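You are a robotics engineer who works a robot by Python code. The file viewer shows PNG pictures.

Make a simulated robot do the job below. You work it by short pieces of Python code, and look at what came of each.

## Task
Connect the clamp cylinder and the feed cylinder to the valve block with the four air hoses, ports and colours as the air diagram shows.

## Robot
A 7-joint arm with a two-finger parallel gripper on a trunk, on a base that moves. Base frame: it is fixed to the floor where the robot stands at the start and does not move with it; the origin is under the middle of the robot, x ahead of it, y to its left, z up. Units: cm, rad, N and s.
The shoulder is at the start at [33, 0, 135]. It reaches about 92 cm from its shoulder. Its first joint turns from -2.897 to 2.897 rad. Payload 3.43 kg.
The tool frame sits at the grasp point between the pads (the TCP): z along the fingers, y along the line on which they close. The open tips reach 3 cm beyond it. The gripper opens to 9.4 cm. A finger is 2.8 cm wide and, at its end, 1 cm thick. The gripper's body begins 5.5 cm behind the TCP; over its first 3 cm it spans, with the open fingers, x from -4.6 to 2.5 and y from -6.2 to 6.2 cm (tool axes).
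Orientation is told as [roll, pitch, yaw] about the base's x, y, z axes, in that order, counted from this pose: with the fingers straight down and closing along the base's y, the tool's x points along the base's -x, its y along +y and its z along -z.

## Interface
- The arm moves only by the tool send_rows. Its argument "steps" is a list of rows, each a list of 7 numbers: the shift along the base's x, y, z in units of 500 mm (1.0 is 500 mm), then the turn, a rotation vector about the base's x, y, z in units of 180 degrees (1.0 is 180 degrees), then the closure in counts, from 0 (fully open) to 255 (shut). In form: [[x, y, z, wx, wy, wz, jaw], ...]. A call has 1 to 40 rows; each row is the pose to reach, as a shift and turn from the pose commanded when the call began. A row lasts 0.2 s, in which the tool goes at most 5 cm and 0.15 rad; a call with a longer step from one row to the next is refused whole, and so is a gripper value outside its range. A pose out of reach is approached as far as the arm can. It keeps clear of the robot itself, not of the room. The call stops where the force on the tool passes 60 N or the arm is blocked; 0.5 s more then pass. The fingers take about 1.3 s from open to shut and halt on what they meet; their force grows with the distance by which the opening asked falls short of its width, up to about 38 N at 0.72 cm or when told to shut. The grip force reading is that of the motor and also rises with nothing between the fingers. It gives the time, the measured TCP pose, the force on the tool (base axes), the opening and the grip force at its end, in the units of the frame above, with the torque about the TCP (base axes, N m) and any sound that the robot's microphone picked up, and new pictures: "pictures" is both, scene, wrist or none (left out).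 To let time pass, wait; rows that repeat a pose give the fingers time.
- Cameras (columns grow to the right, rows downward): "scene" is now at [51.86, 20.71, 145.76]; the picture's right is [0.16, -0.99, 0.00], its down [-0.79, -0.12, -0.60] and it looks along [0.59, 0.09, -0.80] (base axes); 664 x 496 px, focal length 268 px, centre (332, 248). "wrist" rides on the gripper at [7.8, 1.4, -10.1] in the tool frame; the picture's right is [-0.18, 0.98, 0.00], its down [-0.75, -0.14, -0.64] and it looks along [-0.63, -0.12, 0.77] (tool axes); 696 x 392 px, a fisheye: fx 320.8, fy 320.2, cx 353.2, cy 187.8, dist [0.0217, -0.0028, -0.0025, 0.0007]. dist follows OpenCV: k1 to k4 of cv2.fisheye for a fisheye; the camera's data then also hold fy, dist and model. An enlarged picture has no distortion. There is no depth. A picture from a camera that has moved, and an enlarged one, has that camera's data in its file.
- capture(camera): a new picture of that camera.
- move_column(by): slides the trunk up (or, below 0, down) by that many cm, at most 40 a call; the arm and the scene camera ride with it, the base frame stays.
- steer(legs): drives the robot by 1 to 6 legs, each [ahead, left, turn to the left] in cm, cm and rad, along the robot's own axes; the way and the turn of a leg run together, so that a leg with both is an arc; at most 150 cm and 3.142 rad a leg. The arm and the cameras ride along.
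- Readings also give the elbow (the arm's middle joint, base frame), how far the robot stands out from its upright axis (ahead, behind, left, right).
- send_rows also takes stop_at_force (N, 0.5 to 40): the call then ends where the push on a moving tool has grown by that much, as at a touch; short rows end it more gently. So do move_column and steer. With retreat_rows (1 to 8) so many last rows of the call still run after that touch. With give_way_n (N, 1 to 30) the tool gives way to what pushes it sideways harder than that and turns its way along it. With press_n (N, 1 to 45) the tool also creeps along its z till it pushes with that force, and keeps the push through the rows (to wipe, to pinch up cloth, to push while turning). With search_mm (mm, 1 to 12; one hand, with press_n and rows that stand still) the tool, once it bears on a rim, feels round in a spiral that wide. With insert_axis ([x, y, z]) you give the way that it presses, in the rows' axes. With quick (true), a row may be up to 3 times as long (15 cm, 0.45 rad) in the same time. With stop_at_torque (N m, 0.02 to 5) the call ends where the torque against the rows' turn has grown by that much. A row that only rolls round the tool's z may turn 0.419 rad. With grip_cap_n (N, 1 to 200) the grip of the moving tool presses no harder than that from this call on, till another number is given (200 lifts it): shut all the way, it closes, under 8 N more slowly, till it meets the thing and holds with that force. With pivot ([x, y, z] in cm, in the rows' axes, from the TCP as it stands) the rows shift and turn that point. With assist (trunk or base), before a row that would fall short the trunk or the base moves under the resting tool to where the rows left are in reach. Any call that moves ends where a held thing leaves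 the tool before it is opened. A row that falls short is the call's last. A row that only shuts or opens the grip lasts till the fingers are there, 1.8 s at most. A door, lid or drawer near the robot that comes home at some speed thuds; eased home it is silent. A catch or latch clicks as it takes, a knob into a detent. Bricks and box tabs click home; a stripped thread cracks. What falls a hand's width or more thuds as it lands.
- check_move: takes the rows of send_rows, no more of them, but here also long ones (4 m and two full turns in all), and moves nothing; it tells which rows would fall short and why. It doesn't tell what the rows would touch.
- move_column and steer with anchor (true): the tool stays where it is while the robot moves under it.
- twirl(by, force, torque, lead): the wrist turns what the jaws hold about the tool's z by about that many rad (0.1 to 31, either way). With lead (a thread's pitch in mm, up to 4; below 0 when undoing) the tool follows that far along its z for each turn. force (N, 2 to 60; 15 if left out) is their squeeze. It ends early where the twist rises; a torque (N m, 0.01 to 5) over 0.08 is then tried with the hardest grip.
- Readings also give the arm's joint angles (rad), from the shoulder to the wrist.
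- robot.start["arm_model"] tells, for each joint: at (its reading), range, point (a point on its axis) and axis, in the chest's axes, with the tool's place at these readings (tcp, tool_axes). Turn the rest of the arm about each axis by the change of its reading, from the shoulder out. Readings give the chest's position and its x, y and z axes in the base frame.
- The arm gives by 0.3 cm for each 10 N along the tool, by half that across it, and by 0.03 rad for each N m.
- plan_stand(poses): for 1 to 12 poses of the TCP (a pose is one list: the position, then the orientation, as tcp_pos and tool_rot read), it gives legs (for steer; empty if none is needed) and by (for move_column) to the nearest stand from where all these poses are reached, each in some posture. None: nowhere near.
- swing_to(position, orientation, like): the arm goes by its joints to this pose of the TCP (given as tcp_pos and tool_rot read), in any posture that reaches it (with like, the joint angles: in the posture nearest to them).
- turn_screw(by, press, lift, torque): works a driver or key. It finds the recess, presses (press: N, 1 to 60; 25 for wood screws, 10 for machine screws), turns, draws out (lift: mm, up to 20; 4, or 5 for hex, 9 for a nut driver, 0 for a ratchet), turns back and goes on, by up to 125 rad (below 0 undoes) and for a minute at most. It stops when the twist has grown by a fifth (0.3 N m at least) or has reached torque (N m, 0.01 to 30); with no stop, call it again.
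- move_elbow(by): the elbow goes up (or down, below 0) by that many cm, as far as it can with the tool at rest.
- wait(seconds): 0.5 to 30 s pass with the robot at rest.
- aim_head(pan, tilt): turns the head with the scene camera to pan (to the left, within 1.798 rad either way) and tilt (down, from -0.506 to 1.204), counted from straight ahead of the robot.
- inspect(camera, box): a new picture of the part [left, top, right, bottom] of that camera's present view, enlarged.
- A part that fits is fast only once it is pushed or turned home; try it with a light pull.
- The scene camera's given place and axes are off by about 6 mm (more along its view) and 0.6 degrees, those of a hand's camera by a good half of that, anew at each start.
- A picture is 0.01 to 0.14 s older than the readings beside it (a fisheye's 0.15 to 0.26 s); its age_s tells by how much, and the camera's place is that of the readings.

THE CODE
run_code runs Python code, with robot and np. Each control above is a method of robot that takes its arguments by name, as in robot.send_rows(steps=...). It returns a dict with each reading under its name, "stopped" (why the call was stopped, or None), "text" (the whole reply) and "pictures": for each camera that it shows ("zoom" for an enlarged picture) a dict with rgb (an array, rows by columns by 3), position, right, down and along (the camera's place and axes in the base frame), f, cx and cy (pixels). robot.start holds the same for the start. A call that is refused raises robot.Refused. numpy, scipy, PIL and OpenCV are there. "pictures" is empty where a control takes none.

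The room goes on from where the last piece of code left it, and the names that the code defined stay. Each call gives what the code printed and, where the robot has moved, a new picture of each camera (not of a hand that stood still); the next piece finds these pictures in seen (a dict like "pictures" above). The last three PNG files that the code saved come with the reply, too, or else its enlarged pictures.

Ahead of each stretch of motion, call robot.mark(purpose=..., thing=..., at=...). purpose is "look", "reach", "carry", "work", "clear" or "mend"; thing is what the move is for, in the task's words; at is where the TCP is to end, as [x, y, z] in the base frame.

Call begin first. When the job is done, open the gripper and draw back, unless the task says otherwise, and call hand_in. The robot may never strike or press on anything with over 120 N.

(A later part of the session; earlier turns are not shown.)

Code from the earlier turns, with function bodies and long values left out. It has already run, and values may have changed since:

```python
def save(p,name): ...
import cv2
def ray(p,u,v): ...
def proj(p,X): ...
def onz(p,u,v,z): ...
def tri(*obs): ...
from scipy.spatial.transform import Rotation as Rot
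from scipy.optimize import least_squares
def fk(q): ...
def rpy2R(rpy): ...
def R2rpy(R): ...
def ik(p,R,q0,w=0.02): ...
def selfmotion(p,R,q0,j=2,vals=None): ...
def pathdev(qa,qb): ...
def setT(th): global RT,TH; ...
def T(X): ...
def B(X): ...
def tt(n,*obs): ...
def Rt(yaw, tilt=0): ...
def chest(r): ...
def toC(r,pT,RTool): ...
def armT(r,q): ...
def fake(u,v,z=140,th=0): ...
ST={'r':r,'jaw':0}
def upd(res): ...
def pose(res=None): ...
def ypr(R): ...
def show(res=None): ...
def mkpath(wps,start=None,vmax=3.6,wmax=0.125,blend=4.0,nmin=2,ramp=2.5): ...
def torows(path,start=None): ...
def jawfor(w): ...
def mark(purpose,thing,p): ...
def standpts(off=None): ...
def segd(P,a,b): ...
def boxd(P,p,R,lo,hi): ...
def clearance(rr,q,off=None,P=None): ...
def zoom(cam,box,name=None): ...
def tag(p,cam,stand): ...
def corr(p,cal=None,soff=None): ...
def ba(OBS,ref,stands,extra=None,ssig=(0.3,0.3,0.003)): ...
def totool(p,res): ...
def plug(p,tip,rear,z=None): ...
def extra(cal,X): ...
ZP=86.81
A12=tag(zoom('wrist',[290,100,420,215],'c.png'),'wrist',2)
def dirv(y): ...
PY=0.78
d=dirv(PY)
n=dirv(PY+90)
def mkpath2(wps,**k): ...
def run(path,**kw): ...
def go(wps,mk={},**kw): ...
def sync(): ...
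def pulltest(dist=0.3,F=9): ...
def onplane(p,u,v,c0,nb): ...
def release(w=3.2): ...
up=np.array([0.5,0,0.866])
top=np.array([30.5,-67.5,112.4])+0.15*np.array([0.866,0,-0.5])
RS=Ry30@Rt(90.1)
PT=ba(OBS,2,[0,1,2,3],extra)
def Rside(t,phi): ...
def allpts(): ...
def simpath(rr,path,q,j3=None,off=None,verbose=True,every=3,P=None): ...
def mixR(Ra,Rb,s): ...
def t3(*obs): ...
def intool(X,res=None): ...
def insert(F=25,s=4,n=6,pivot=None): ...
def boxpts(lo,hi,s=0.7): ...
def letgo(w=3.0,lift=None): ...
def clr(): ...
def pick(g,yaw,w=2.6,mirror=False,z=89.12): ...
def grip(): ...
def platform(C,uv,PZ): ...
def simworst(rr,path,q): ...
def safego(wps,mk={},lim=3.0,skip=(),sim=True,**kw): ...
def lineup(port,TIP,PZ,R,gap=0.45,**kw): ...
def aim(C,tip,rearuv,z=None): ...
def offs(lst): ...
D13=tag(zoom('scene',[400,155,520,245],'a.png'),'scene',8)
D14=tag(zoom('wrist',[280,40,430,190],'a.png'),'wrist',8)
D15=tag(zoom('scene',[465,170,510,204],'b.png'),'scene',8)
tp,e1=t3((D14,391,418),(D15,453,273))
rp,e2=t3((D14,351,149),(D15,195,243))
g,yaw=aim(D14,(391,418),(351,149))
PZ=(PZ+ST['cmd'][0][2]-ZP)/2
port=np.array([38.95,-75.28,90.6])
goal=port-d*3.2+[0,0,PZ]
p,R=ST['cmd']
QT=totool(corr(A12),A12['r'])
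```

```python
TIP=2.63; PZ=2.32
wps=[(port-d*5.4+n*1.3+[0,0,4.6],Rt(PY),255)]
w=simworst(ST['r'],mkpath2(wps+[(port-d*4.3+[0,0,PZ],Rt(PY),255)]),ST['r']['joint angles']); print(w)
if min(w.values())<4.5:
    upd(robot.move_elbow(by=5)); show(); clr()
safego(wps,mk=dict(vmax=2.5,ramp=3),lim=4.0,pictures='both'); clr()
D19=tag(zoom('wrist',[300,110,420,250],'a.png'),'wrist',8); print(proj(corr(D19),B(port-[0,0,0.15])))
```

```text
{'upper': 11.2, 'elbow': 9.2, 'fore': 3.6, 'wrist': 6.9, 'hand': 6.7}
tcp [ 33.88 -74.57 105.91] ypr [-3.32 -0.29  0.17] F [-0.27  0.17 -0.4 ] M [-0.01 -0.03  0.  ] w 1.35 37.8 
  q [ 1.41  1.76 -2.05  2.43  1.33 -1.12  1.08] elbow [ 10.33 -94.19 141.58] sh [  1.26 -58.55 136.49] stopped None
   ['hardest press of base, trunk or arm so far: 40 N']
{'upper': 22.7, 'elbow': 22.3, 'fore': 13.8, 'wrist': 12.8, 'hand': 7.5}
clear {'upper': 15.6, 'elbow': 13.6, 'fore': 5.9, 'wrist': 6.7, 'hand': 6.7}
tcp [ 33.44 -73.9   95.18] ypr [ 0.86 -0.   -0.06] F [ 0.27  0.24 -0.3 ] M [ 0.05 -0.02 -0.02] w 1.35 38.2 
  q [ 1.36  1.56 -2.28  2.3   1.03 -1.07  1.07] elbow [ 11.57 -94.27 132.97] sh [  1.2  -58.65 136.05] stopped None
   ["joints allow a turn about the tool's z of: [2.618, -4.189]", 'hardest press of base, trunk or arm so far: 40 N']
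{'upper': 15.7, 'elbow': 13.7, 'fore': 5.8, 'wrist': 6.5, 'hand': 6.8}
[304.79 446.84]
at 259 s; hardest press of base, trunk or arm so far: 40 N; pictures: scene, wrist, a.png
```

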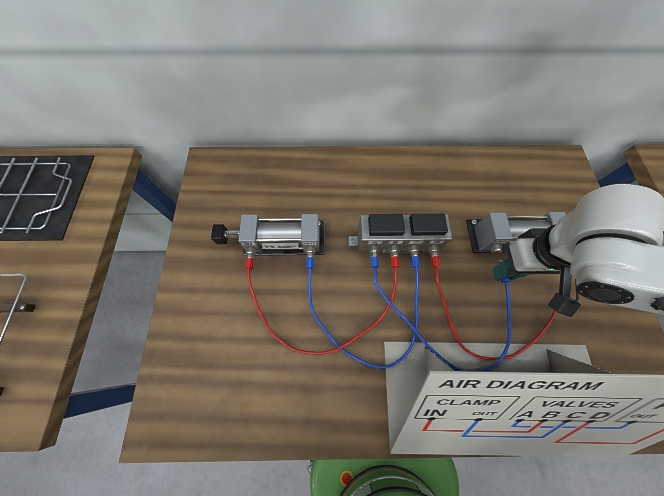

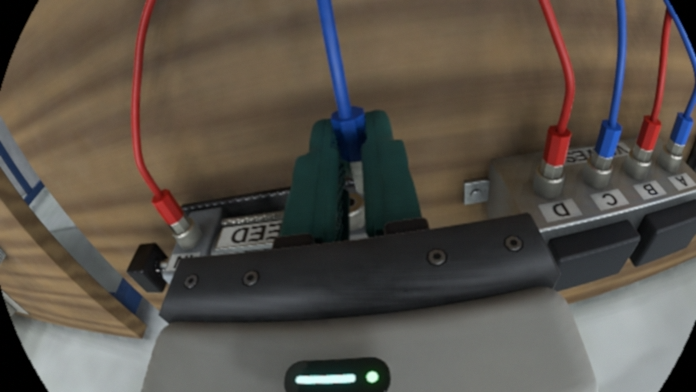

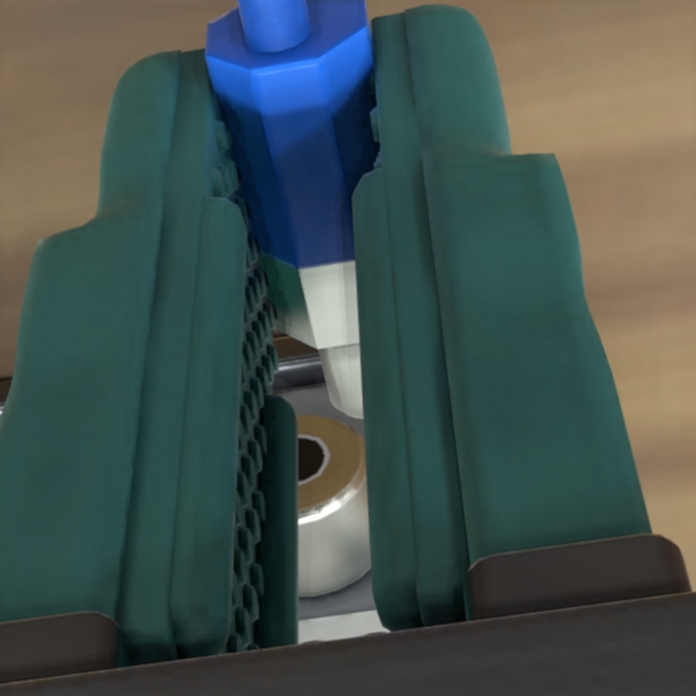

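```python
print(T(onz(corr(D19),294,460,90.45)))
port=np.array([39.0,-75.32,90.58])
goal=lineup(port,TIP,PZ,Rt(PY),lim=3.5); clr(); print(goal)
mark('work','blue hose plug into the feed OUT port',goal+d*1.4)
insert(pivot=d*TIP+np.array([0,0,-PZ])); clr()
D20=tag(zoom('wrist',[290,100,420,215],'a.png'),'wrist',8)
D21=tag(zoom('scene',[465,225,535,278],'b.png'),'scene',8)
```

```text
[ 39.16 -75.47  90.45]
clear {'upper': 14.0, 'elbow': 12.0, 'fore': 5.4, 'wrist': 6.6, 'hand': 7.1}
tcp [ 36.16 -75.34  92.8 ] ypr [ 0.86 -0.   -0.06] F [-0.41 -0.41 -1.1 ] M [ 0.02  0.03 -0.03] w 1.35 37.7 
  q [ 1.32  1.51 -2.28  2.17  1.06 -1.04  1.  ] elbow [ 13.29 -93.74 131.58] sh [  1.21 -58.64 136.05] stopped None
   ["joints allow a turn about the tool's z of: [2.793, -4.189]", 'hardest press of base, trunk or arm so far: 40 N']
{'upper': 13.8, 'elbow': 11.8, 'fore': 6.1, 'wrist': 8.7, 'hand': 10.1}
[ 36.37 -75.36  92.9 ]
tcp [ 37.58 -75.26  92.8 ] ypr [ 0.74 -1.38  0.06] F [-3.51  0.38  0.9 ] M [-0.   -0.05  0.04] w 1.34 38.0 
  q [ 1.27  1.51 -2.25  2.12  1.14 -1.06  0.97] elbow [ 14.79 -92.96 131.5 ] sh [  1.22 -58.64 136.06] stopped stopped in row 6: it sank and bears again, or is held from two sides; the commanded pose is now the measured one
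   ['mean force: [-8.74, -2.05, -0.05]', "joints allow a turn about the tool's z of: [2.618, -4.189]", 'the tool went since the first touch: [0.97, 0.27, 0.03]', 'heard: snap', 'hardest press of base, trunk or arm so far: 40 N', 'stopped in row 6: it sank and bears again, or is held from two sides; the commanded pose is now the measured one']
{'upper': 13.5, 'elbow': 11.5, 'fore': 7.7, 'wrist': 10.9, 'hand': 11.8}
at 265 s; hardest press of base, trunk or arm so far: 40 N; pictures: scene, wrist, a.png, b.png
```

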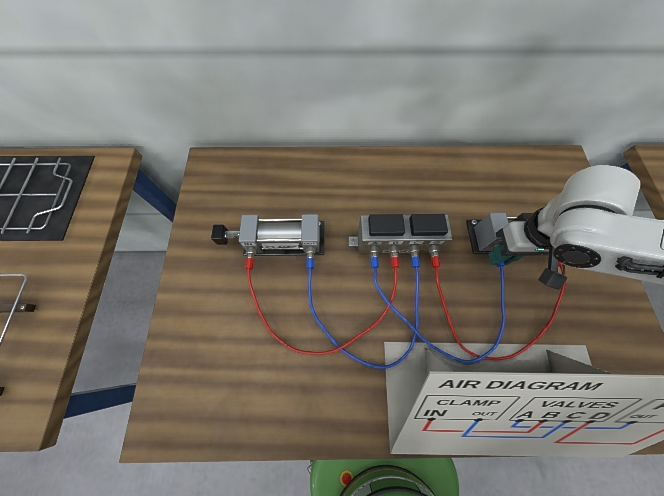

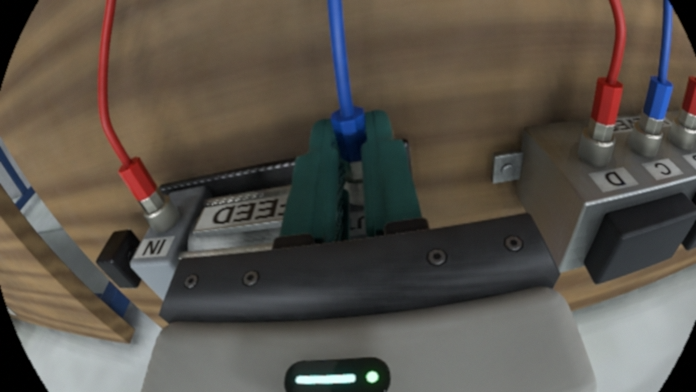

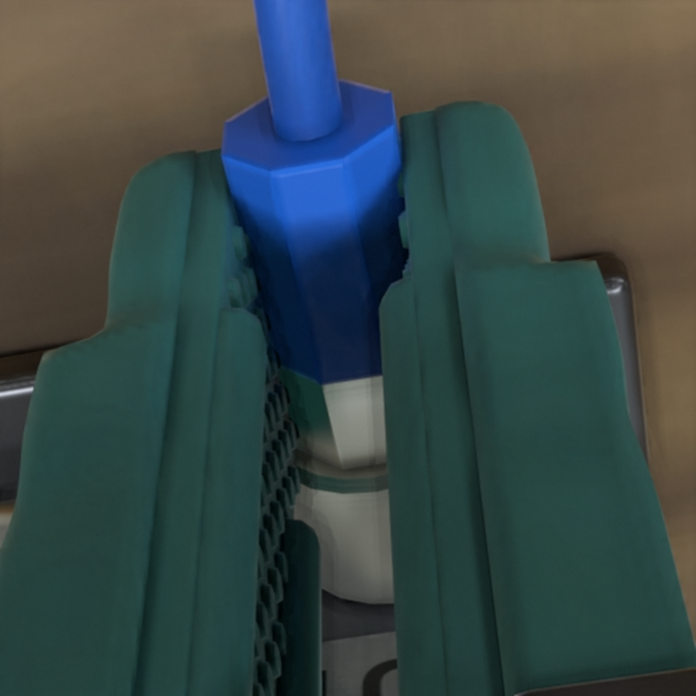

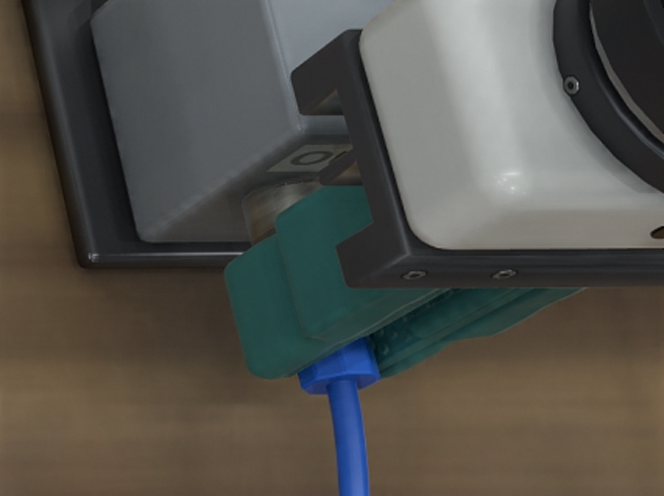

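```python
mark('work','light pull on the blue plug in the feed OUT port',pose()[0])
pulltest(0.35,10)
assert (RT.T@np.array(ST['r']['ft_force']))[0]>3
mark('clear','blue hose plug in the feed OUT port',[39,-73,119])
p,R,j=letgo(2.8)
safego([(p+[-0.3,0,5],R,j),([38,-74,110],Rt(15),j),([39,-72,119],Rot.from_euler('y',12,degrees=True).as_matrix()@Rt(45),jawfor(4.5))],pictures='both'); clr()
E1=tag(zoom('scene',[465,225,585,280],'a.png'),'scene',8)
E2=tag(zoom('scene',[360,228,455,280],'b.png'),'scene',8)
E3=tag(zoom('scene',[235,228,330,280],'c.png'),'scene',8)
```

```text
tcp [ 37.56 -75.25  92.78] ypr [ 0.8  -0.92  0.06] F [5.   0.17 0.4 ] M [-0.03 -0.14 -0.03] w 1.34 37.9 
  q [ 1.28  1.51 -2.25  2.13  1.13 -1.06  0.98] elbow [ 14.64 -92.91 131.42] sh [  1.23 -58.64 136.05] stopped None
   ["joints allow a turn about the tool's z of: [2.618, -4.189]", 'hardest press of base, trunk or arm so far: 40 N']
moved [-0.02  0.   -0.02]
clear {'upper': 13.9, 'elbow': 11.9, 'fore': 7.9, 'wrist': 10.7, 'hand': 10.2}
tcp [ 38.78 -72.02 119.12] ypr [45.44 -8.82  8.48] F [ 0.12 -0.75 -1.2 ] M [-0.01 -0.02  0.  ] w 4.72 0.1 
  q [ 1.26  1.87 -1.64  2.21  1.94 -1.48  0.11] elbow [ 15.55 -90.97 146.8 ] sh [  1.2  -58.48 136.14] stopped None
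   ["joints allow a turn about the tool's z of: [1.571, -3.142]", 'hardest press of base, trunk or arm so far: 40 N']
{'upper': 22.5, 'elbow': 26.9, 'fore': 29.0, 'wrist': 24.7, 'hand': 21.5}
at 271 s; hardest press of base, trunk or arm so far: 40 N; pictures: scene, wrist, a.png, b.png, c.png
```

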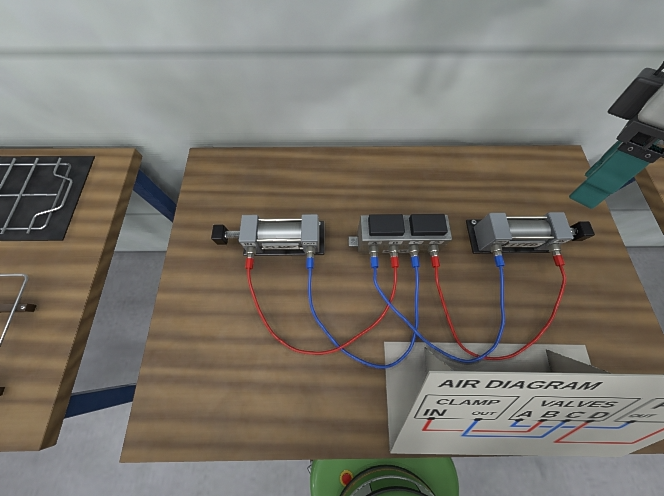

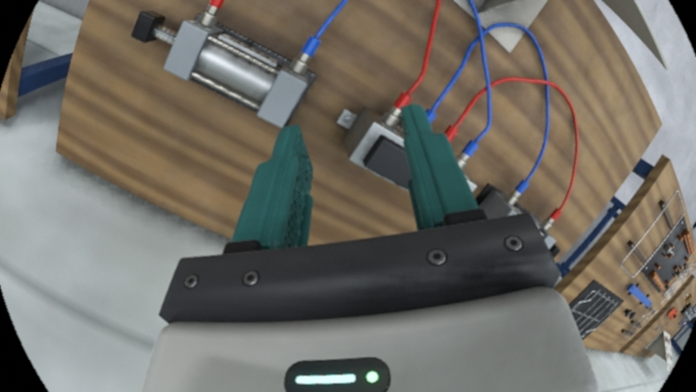

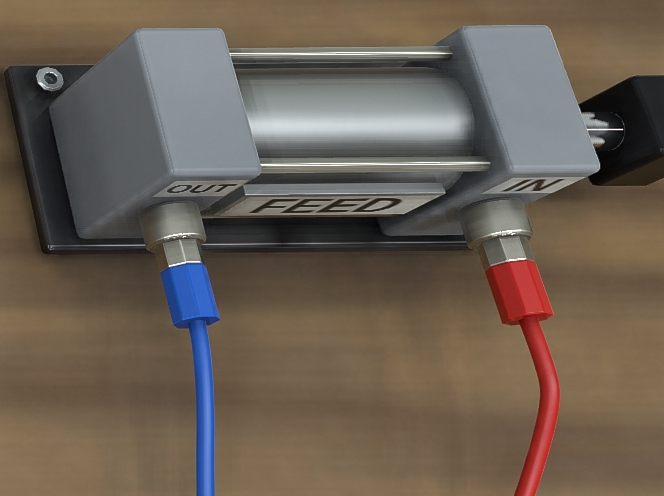

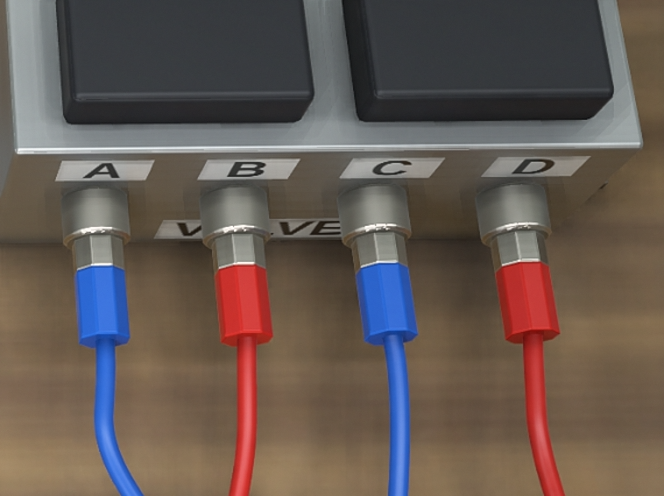

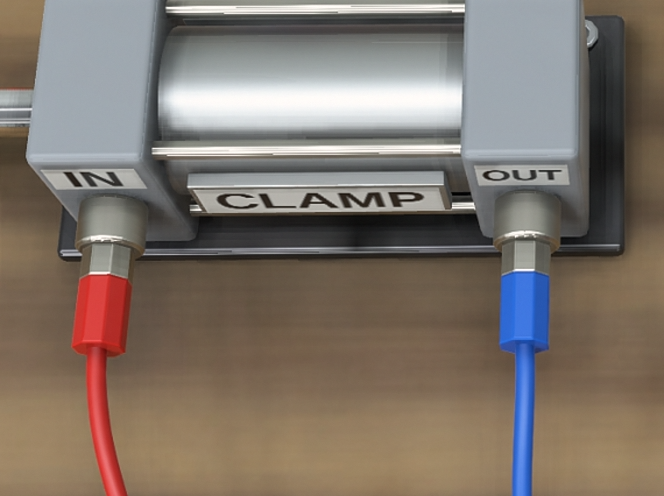

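```python
E4=tag(zoom('scene',[370,320,600,470],'a.png'),'scene',8)
mark('reach','air diagram stand, to put it back',[15,-71,110.3])
upd(robot.steer(legs=[[-16,5,0]])); sync(); show(); clr()
E5=tag(zoom('scene',[380,210,664,380],'b.png'),'scene',9)
```

```text
tcp [ 22.9 -67.  119.1] ypr [45.55 -8.88  8.42] F [ 0.77 -0.61 -0.1 ] M [-0.02  0.01  0.03] w 4.47 0.2 
  q [ 1.26  1.87 -1.64  2.21  1.94 -1.48  0.11] elbow [ -0.08 -86.37 146.74] sh [-14.52 -53.69 136.19] stopped None
   ['hardest press of base, trunk or arm so far: 40 N']
{'upper': 31.8, 'elbow': 30.6, 'fore': 23.8, 'wrist': 14.4, 'hand': 14.2}
at 272 s; hardest press of base, trunk or arm so far: 40 N; pictures: scene, wrist, a.png, b.png
```

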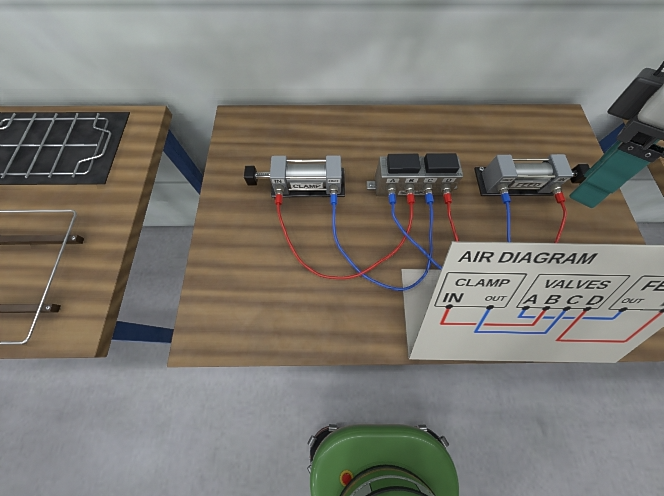

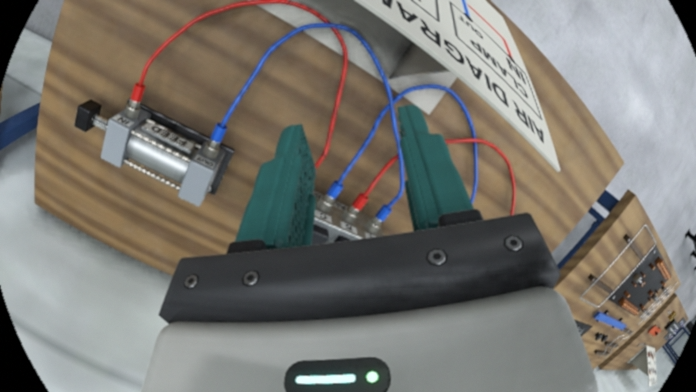

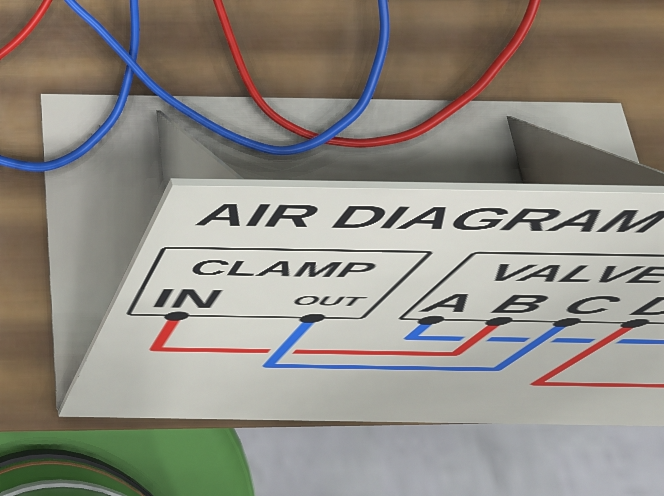

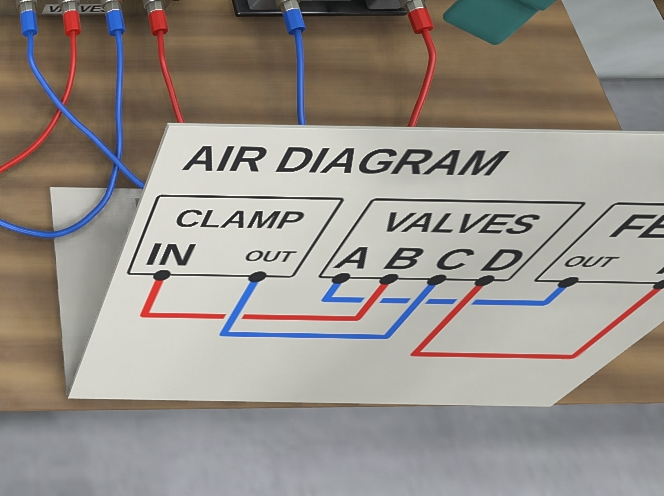

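```python
ORIG=dict(footRL=PT['footRL'],boardbl=PT['boardbl'],dotCO=PT['dotCO'],dotCI=PT['dotCI'],dotD=PT['dotD'],dotFO=PT['dotFO'],dotFI=PT['dotFI'])
CEN=np.array([23.5,-67.55])
def standfit(lst):
    A=np.array([ORIG[k][:2] for k,p,u,v in lst]); Bm=np.array([T(onz(corr(p),u,v,ORIG[k][2]))[:2] for k,p,u,v in lst])
    def f(x):
        c,s=np.cos(x[2]),np.sin(x[2]); return ((A-CEN)@np.array([[c,s],[-s,c]])+CEN+x[:2]-Bm).ravel()
    s=least_squares(f,np.zeros(3)); print('stand offset',s.x[:2],'turn',round(np.degrees(s.x[2]),2),'res',np.abs(s.fun).max().round(2)); return s.x
sx=standfit([('footRL',E4,41,95),('boardbl',E4,59,416),('dotCI',E4,176,316),('dotCO',E4,313,318),('dotD',E4,635,323),('footRL',E5,50,187),('boardbl',E5,68,398),('dotCI',E5,162,275),('dotCO',E5,257,277),('dotD',E5,484,281),('dotFO',E5,568,282)])
Rs=Rot.from_euler('z',sx[2]).as_matrix(); C3_=np.r_[CEN,0]
def mv(X): return Rs@(np.array(X)-C3_)+C3_+np.r_[sx[:2],0]
top2=mv(top); up2=Rs@up; RS2=Rs@RS; STAND=sx[:2].copy(); print(top2)
safego([(top2+6.5*up2+[0,0,0.5],mixR(pose()[1],RS2,0.85),jawfor(4.5)),(top2+5.5*up2,RS2,jawfor(4.5))],mk=dict(ramp=3),pictures='both'); clr()
E6=tag(zoom('wrist',[230,20,470,220],'a.png'),'wrist',9)
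```

```text
stand offset [-14.39  -3.38] turn -0.8 res 0.11
[ 16.24 -70.98 112.33]
clear {'upper': 28.0, 'elbow': 26.0, 'fore': 21.5, 'wrist': 11.1, 'hand': 11.6}
tcp [ 19.08 -70.83 117.06] ypr [89.04  0.11 30.25] F [-0.25 -0.97  0.  ] M [0.   0.   0.01] w 4.47 0.0 
  q [ 1.26  1.79 -1.7   2.09  2.08 -1.72 -0.77] elbow [  0.37 -87.03 143.57] sh [-14.48 -53.63 135.95] stopped None
   ["joints allow a turn about the tool's z of: [1.92, -2.269]", 'hardest press of base, trunk or arm so far: 40 N']
{'upper': 29.5, 'elbow': 27.5, 'fore': 21.6, 'wrist': 11.1, 'hand': 11.5}
at 275 s; hardest press of base, trunk or arm so far: 40 N; pictures: scene, wrist, a.png
```

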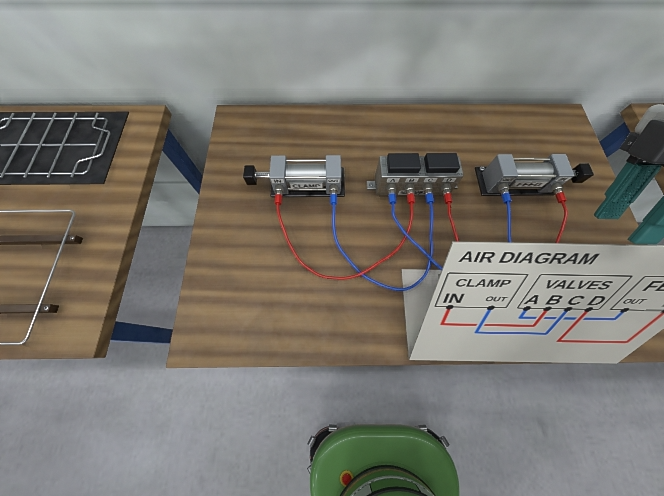

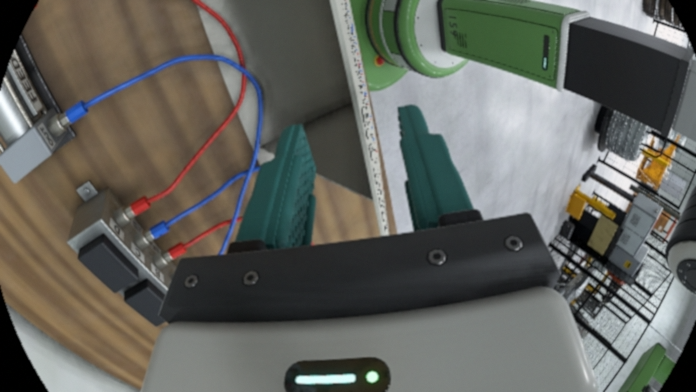

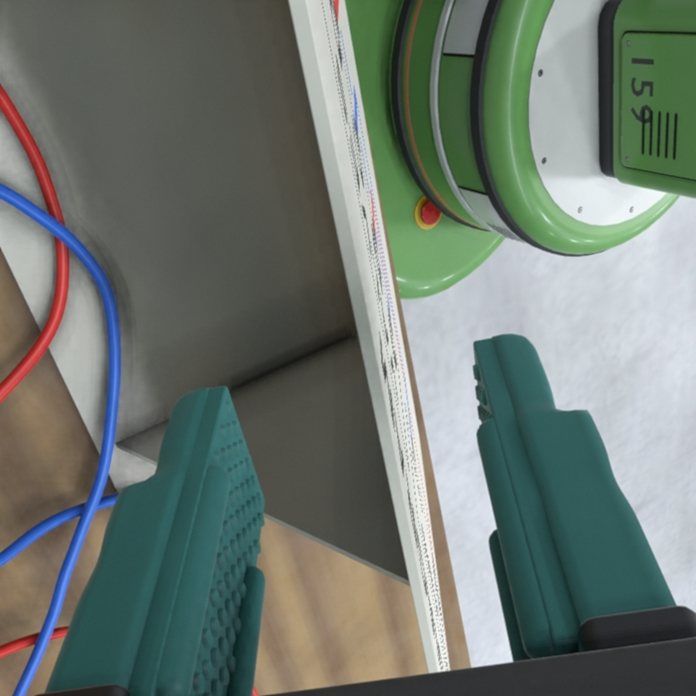

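```python
q=totool(corr(E6),ST['r']); e=[onz(q,*x,5.5) for x in ((290,0),(307,0),(429,670),(439,670))]; yb=np.mean([x[1] for x in e]); print(yb)
p,R=pose(); g=p+R@np.array([0,yb,7.8]); g=(g+top2-2.3*up2)/2; print(g,top2-2.3*up2)
safego([(g,RS2,jawfor(2.6))],mk=dict(vmax=2.5),skip=('hand',))
run([(g,RS2,255)]); show(); G2=ST['cmd']
fin=np.array([-3.0,-1.5]); dlt=np.r_[fin-sx[:2],0]; print(dlt)
mark('carry','air diagram stand back to its place',G2[0]+dlt)
R2=Rot.from_euler('z',-sx[2]).as_matrix()@G2[1]
go([(G2[0]+dlt*0.06+[0,0,0.2],G2[1],255),(G2[0]+dlt*0.55+[0,0,0.2],R2,255)],mk=dict(vmax=0.6,ramp=2),stop_at_force=6,pictures='both'); show()
```

```text
0.2757945592075969
[ 15.   -70.86 110.4 ] [ 15.09 -70.97 110.33]
clear {'upper': 27.4, 'elbow': 25.4, 'fore': 14.1, 'wrist': 3.4, 'hand': 3.8}
tcp [ 15.12 -70.96 110.34] ypr [89.38  0.11 29.91] F [-0.97 -0.16  0.1 ] M [0.02 0.   0.02] w 2.65 0.1 
  q [ 1.33  1.69 -1.83  2.21  1.92 -1.64 -0.73] elbow [ -2.12 -88.34 139.52] sh [-14.54 -53.69 136.12] stopped None
   ["joints allow a turn about the tool's z of: [3.316, -2.269]", 'hardest press of base, trunk or arm so far: 40 N']
tcp [ 14.91 -70.85 110.51] ypr [89.38  0.11 29.91] F [0.07 0.29 0.2 ] M [-0.04 -0.01 -0.02] w 0.72 37.9 
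  q [ 1.33  1.7  -1.83  2.21  1.92 -1.64 -0.73] elbow [ -1.88 -88.55 140.13] sh [-14.53 -53.68 136.12] stopped None
   ["joints allow a turn about the tool's z of: [3.142, -2.269]", 'hardest press of base, trunk or arm so far: 40 N']
[11.39  1.88  0.  ]
tcp [ 21.12 -69.74 110.57] ypr [89.95  0.11 30.02] F [-0.71 -0.34 -0.1 ] M [-0.03  0.04  0.01] w 0.7 38.5 
  q [ 1.18  1.68 -1.8   2.02  1.95 -1.68 -0.77] elbow [  2.92 -86.31 139.11] sh [-14.43 -53.48 135.95] stopped None
   ["joints allow a turn about the tool's z of: [3.316, -2.269]", 'hardest press of base, trunk or arm so far: 40 N']
at 282 s; hardest press of base, trunk or arm so far: 40 N; pictures: scene, wrist
```

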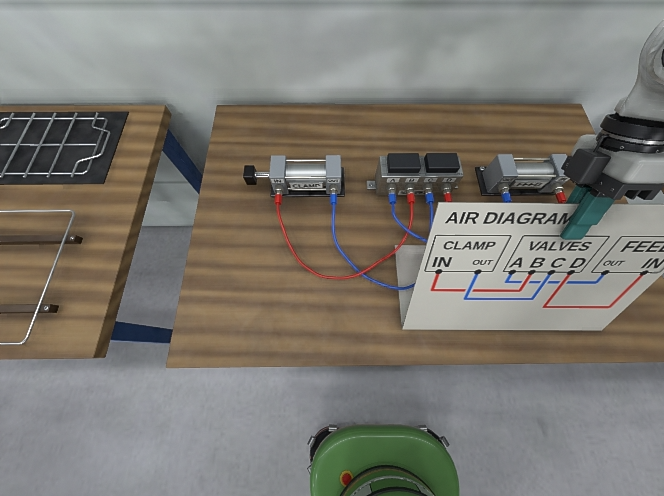

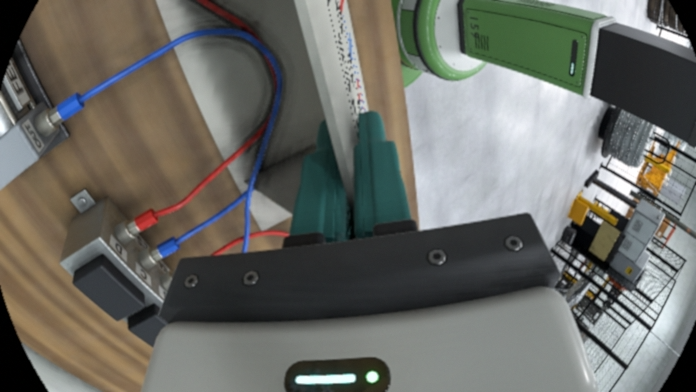

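```python
go([(G2[0]+dlt+[0,0,0.1],R2,255)],mk=dict(vmax=0.5,ramp=2),stop_at_force=6,pictures='both'); show()
upd(robot.wait(seconds=1.0)); show()
E7=tag(zoom('wrist',[30,0,330,300],'a.png'),'wrist',9)
E8=tag(zoom('scene',[370,160,664,330],'b.png'),'scene',9)
```

```text
tcp [ 26.29 -69.   110.46] ypr [90.47 -0.   30.14] F [-0.87  0.63  0.1 ] M [-0.02  0.16  0.04] w 0.7 37.6 
  q [ 1.05  1.65 -1.8   1.83  1.95 -1.72 -0.82] elbow [  7.01 -83.86 137.88] sh [-14.36 -53.68 136.04] stopped None
   ["joints allow a turn about the tool's z of: [3.84, -2.269]", 'hardest press of base, trunk or arm so far: 40 N']
tcp [ 26.27 -68.98 110.47] ypr [90.47 -0.11 30.14] F [-1.02 -0.36  0.  ] M [-0.02  0.17  0.02] w 0.7 37.4 
  q [ 1.05  1.65 -1.8   1.83  1.95 -1.72 -0.82] elbow [  7.01 -83.86 137.88] sh [-14.35 -53.67 136.04] stopped None
   ['mean force: [-1.66, -0.83, -0.16]', 'hardest press of base, trunk or arm so far: 40 N']
at 286 s; hardest press of base, trunk or arm so far: 40 N; pictures: scene, wrist, a.png, b.png
```

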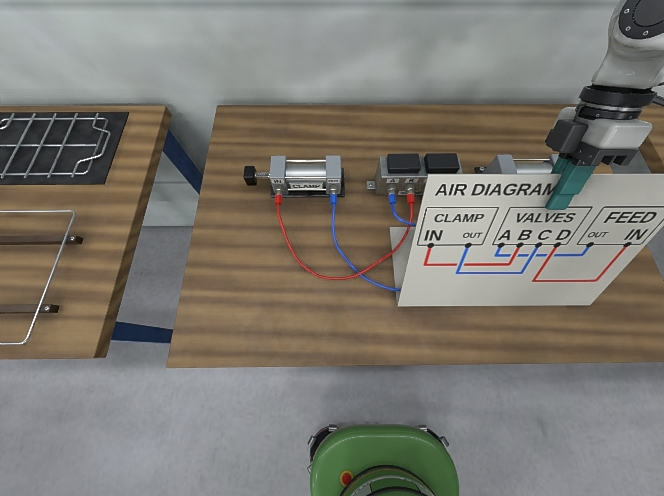

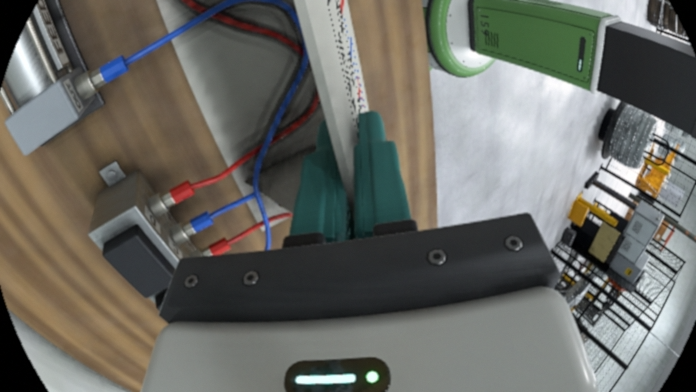

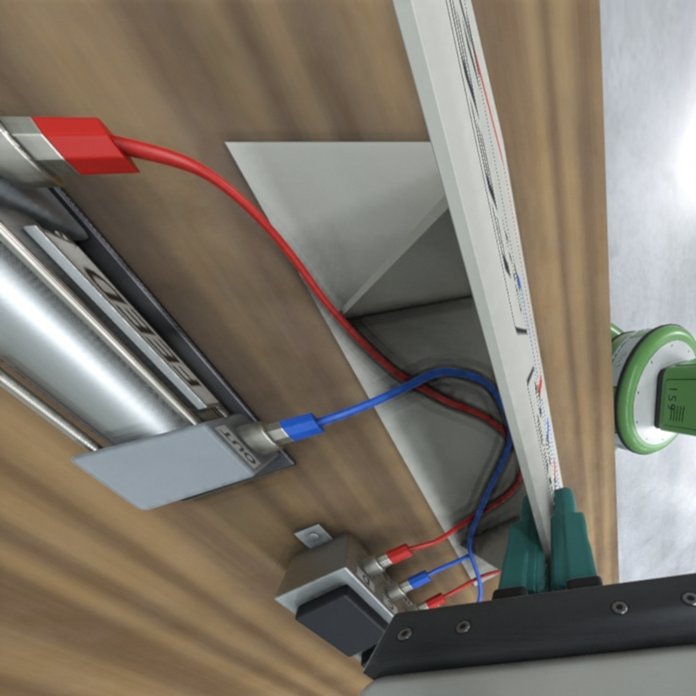

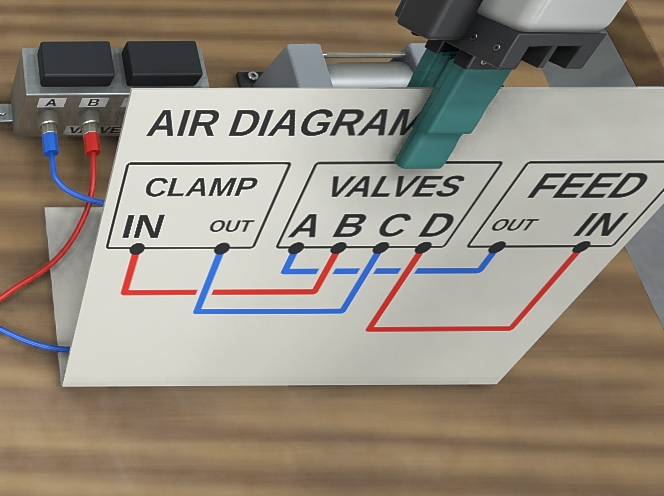

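```python
sx=standfit([('footRL',E8,45,208),('boardbl',E8,63,387),('dotCI',E8,137,249),('dotCO',E8,222,248),('dotD',E8,424,248),('dotFO',E8,497,248),('dotFI',E8,581,247)])
mark('clear','air diagram stand',pose()[0]+9*up)
p,R,j=letgo(4.0)
upd(robot.wait(seconds=1.5)); show()
E9=tag(zoom('scene',[370,160,664,330],'b.png'),'scene',9)
```

```text
stand offset [-3.22 -1.8 ] turn 0.59 res 0.11
tcp [ 26.32 -69.02 110.51] ypr [90.3  -0.   29.85] F [-0.56  0.25  0.6 ] M [-0.01  0.    0.01] w 4.0 0.0 
  q [ 1.05  1.65 -1.8   1.83  1.95 -1.71 -0.82] elbow [  7.23 -84.02 138.11] sh [-14.36 -53.66 136.04] stopped None
   ['mean force: [0.23, -0.03, 0.12]', 'hardest press of base, trunk or arm so far: 40 N']
at 289 s; hardest press of base, trunk or arm so far: 40 N; pictures: scene, wrist, b.png
```

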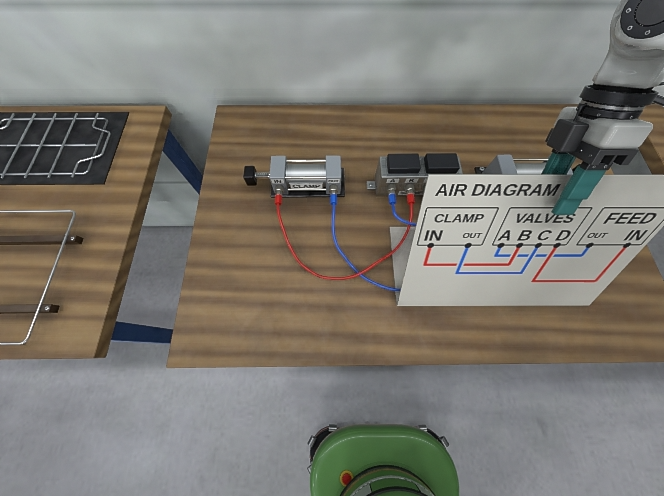

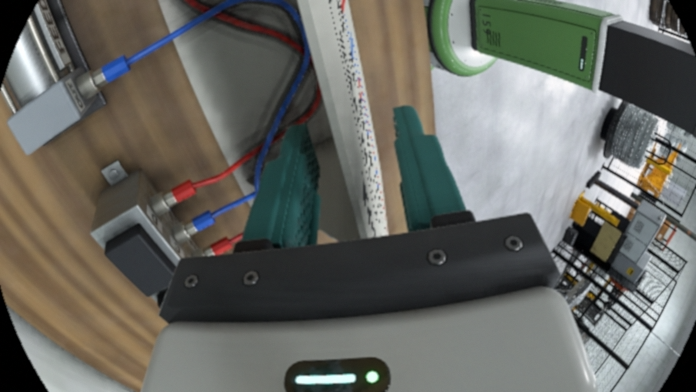

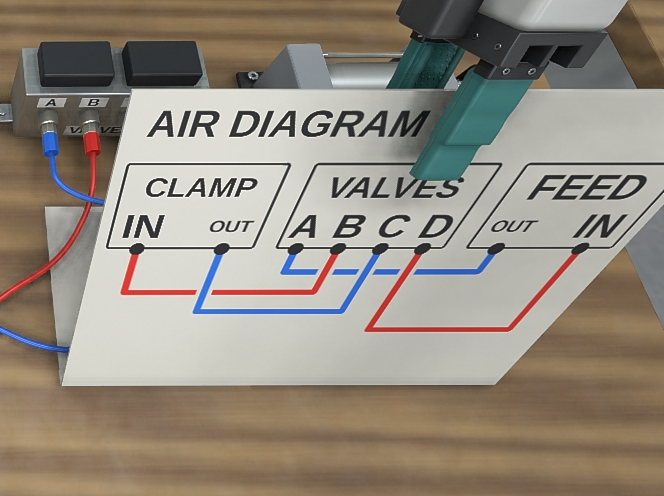

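```python
STAND=sx[:2].copy()
p,R=ST['cmd']
pth=mkpath2([(p+8*up,R,jawfor(4.0)),(p+10*up+[-1,0,6],mixR(R,Rt(90),0.6),0)],vmax=3)
print(robot.check_move(steps=torows(pth,ST['cmd']))['text'],simworst(ST['r'],pth,ST['r']['joint angles']))
run(pth); show()
F0=tag(zoom('scene',[370,160,664,330]),'scene',9)
upd(robot.wait(seconds=6)); show()
F1=tag(zoom('scene',[370,160,664,330],'b.png'),'scene',9)
F2=tag(zoom('wrist',[60,0,400,300],'a.png'),'wrist',9)
F3=tag(zoom('scene',[240,145,440,295],'c.png'),'scene',9)
ga=cv2.cvtColor(F0['rgb'],cv2.COLOR_RGB2GRAY)[190:340,100:560].astype(np.float32); gb=cv2.cvtColor(F1['rgb'],cv2.COLOR_RGB2GRAY)[190:340,100:560].astype(np.float32)
print('shift px',cv2.phaseCorrelate(ga,gb))
```

```text
every row is in reach {'upper': 27.1, 'elbow': 25.1, 'fore': 14.6, 'wrist': 4.1, 'hand': 4.5}
tcp [ 30.53 -68.94 125.18] ypr [89.95  0.06 11.8 ] F [-0.47 -1.02  0.3 ] M [ 0.01  0.02 -0.01] w 9.38 0.1 
  q [ 1.14  1.92 -1.58  1.89  2.04 -1.6  -0.84] elbow [  3.41 -83.4  148.9 ] sh [-14.37 -53.67 136.06] stopped None
   ["joints allow a turn about the tool's z of: [1.222, -2.269]", 'hardest press of base, trunk or arm so far: 40 N']
tcp [ 30.56 -68.92 125.2 ] ypr [90.07  0.29 11.92] F [-0.   -0.41 -0.4 ] M [-0.03  0.02  0.01] w 9.38 0.1 
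  q [ 1.13  1.92 -1.58  1.89  2.04 -1.61 -0.84] elbow [  3.41 -83.4  148.9 ] sh [-14.36 -53.66 136.06] stopped None
   ['mean force: [-0.02, 0.02, 0.02]', 'hardest press of base, trunk or arm so far: 40 N']
shift px ((-0.2516551222432213, -0.07108540996757995), 0.9885287182066176)
at 297 s; hardest press of base, trunk or arm so far: 40 N; pictures: scene, wrist, b.png, a.png, c.png
```

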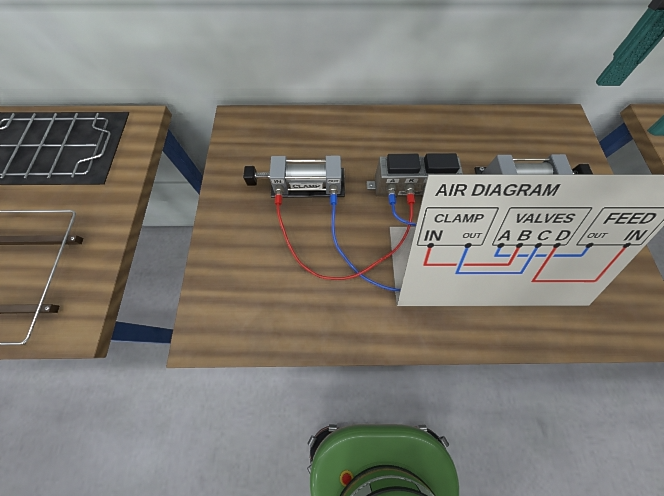

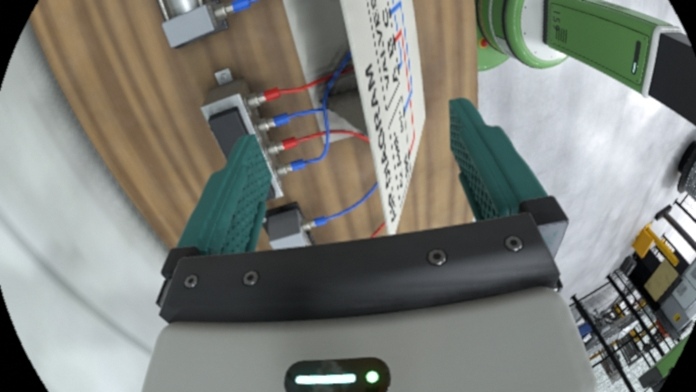

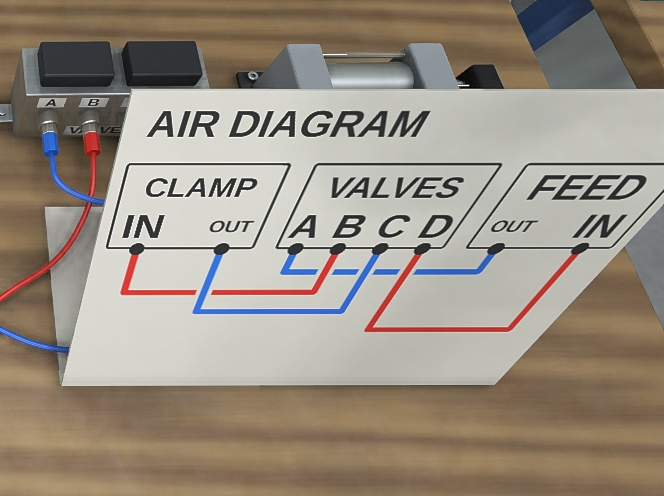

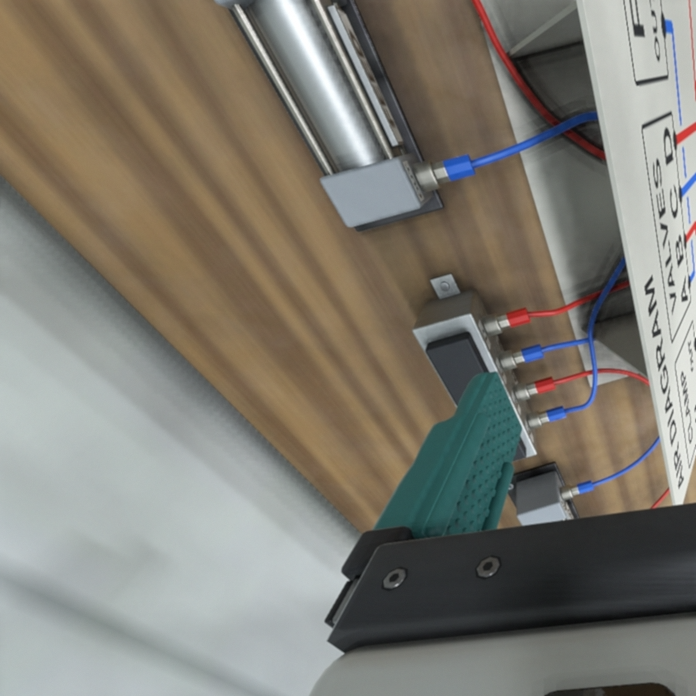

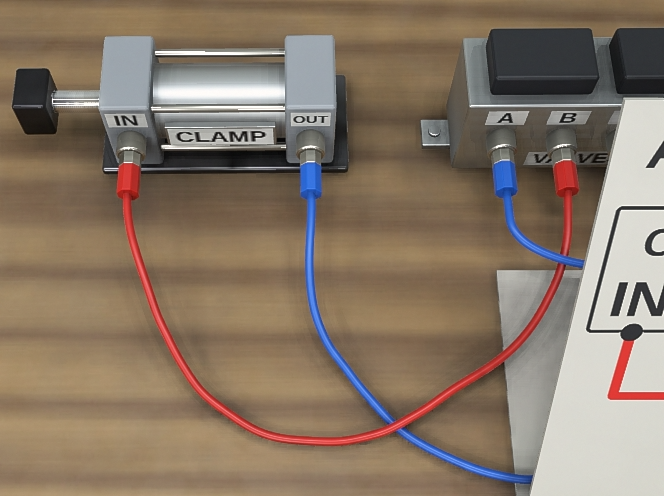

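```python
sx=standfit([('footRL',F1,45,207),('boardbl',F1,62,386),('dotCI',F1,137,249),('dotCO',F1,222,248),('dotD',F1,423,248),('dotFO',F1,496,248),('dotFI',F1,580,248)]); print(np.hypot(*sx[:2]))
F4=tag(zoom('wrist',[90,0,370,20],'a.png'),'wrist',9)
F5=tag(zoom('wrist',[235,80,345,185],'b.png'),'wrist',9)
```

```text
stand offset [-3.21 -1.76] turn 0.39 res 0.09
3.6628723591415033
at 297 s; hardest press of base, trunk or arm so far: 40 N; pictures: a.png, b.png
```

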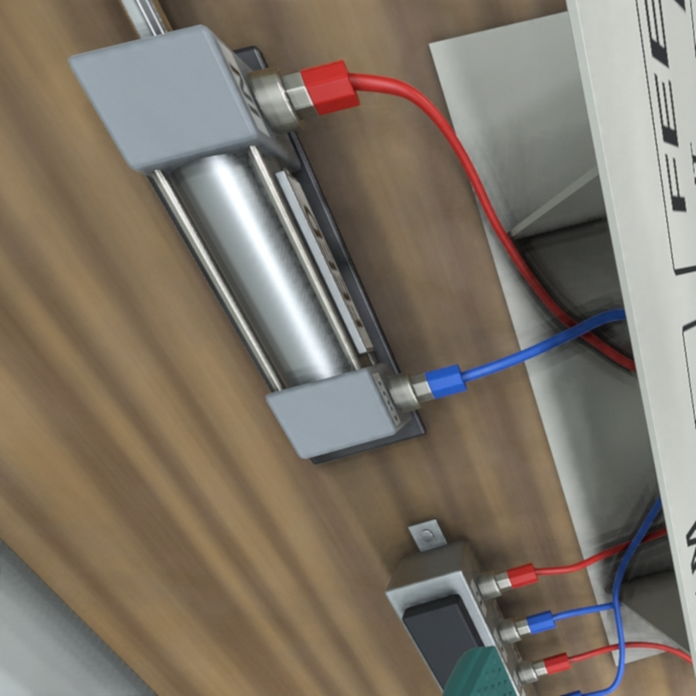

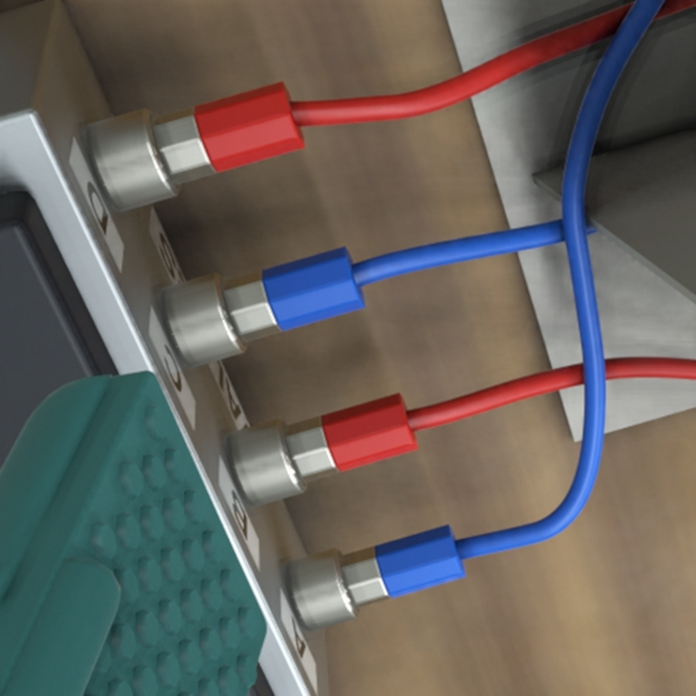

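Request:
hand_in()

```text
Handed in.
```

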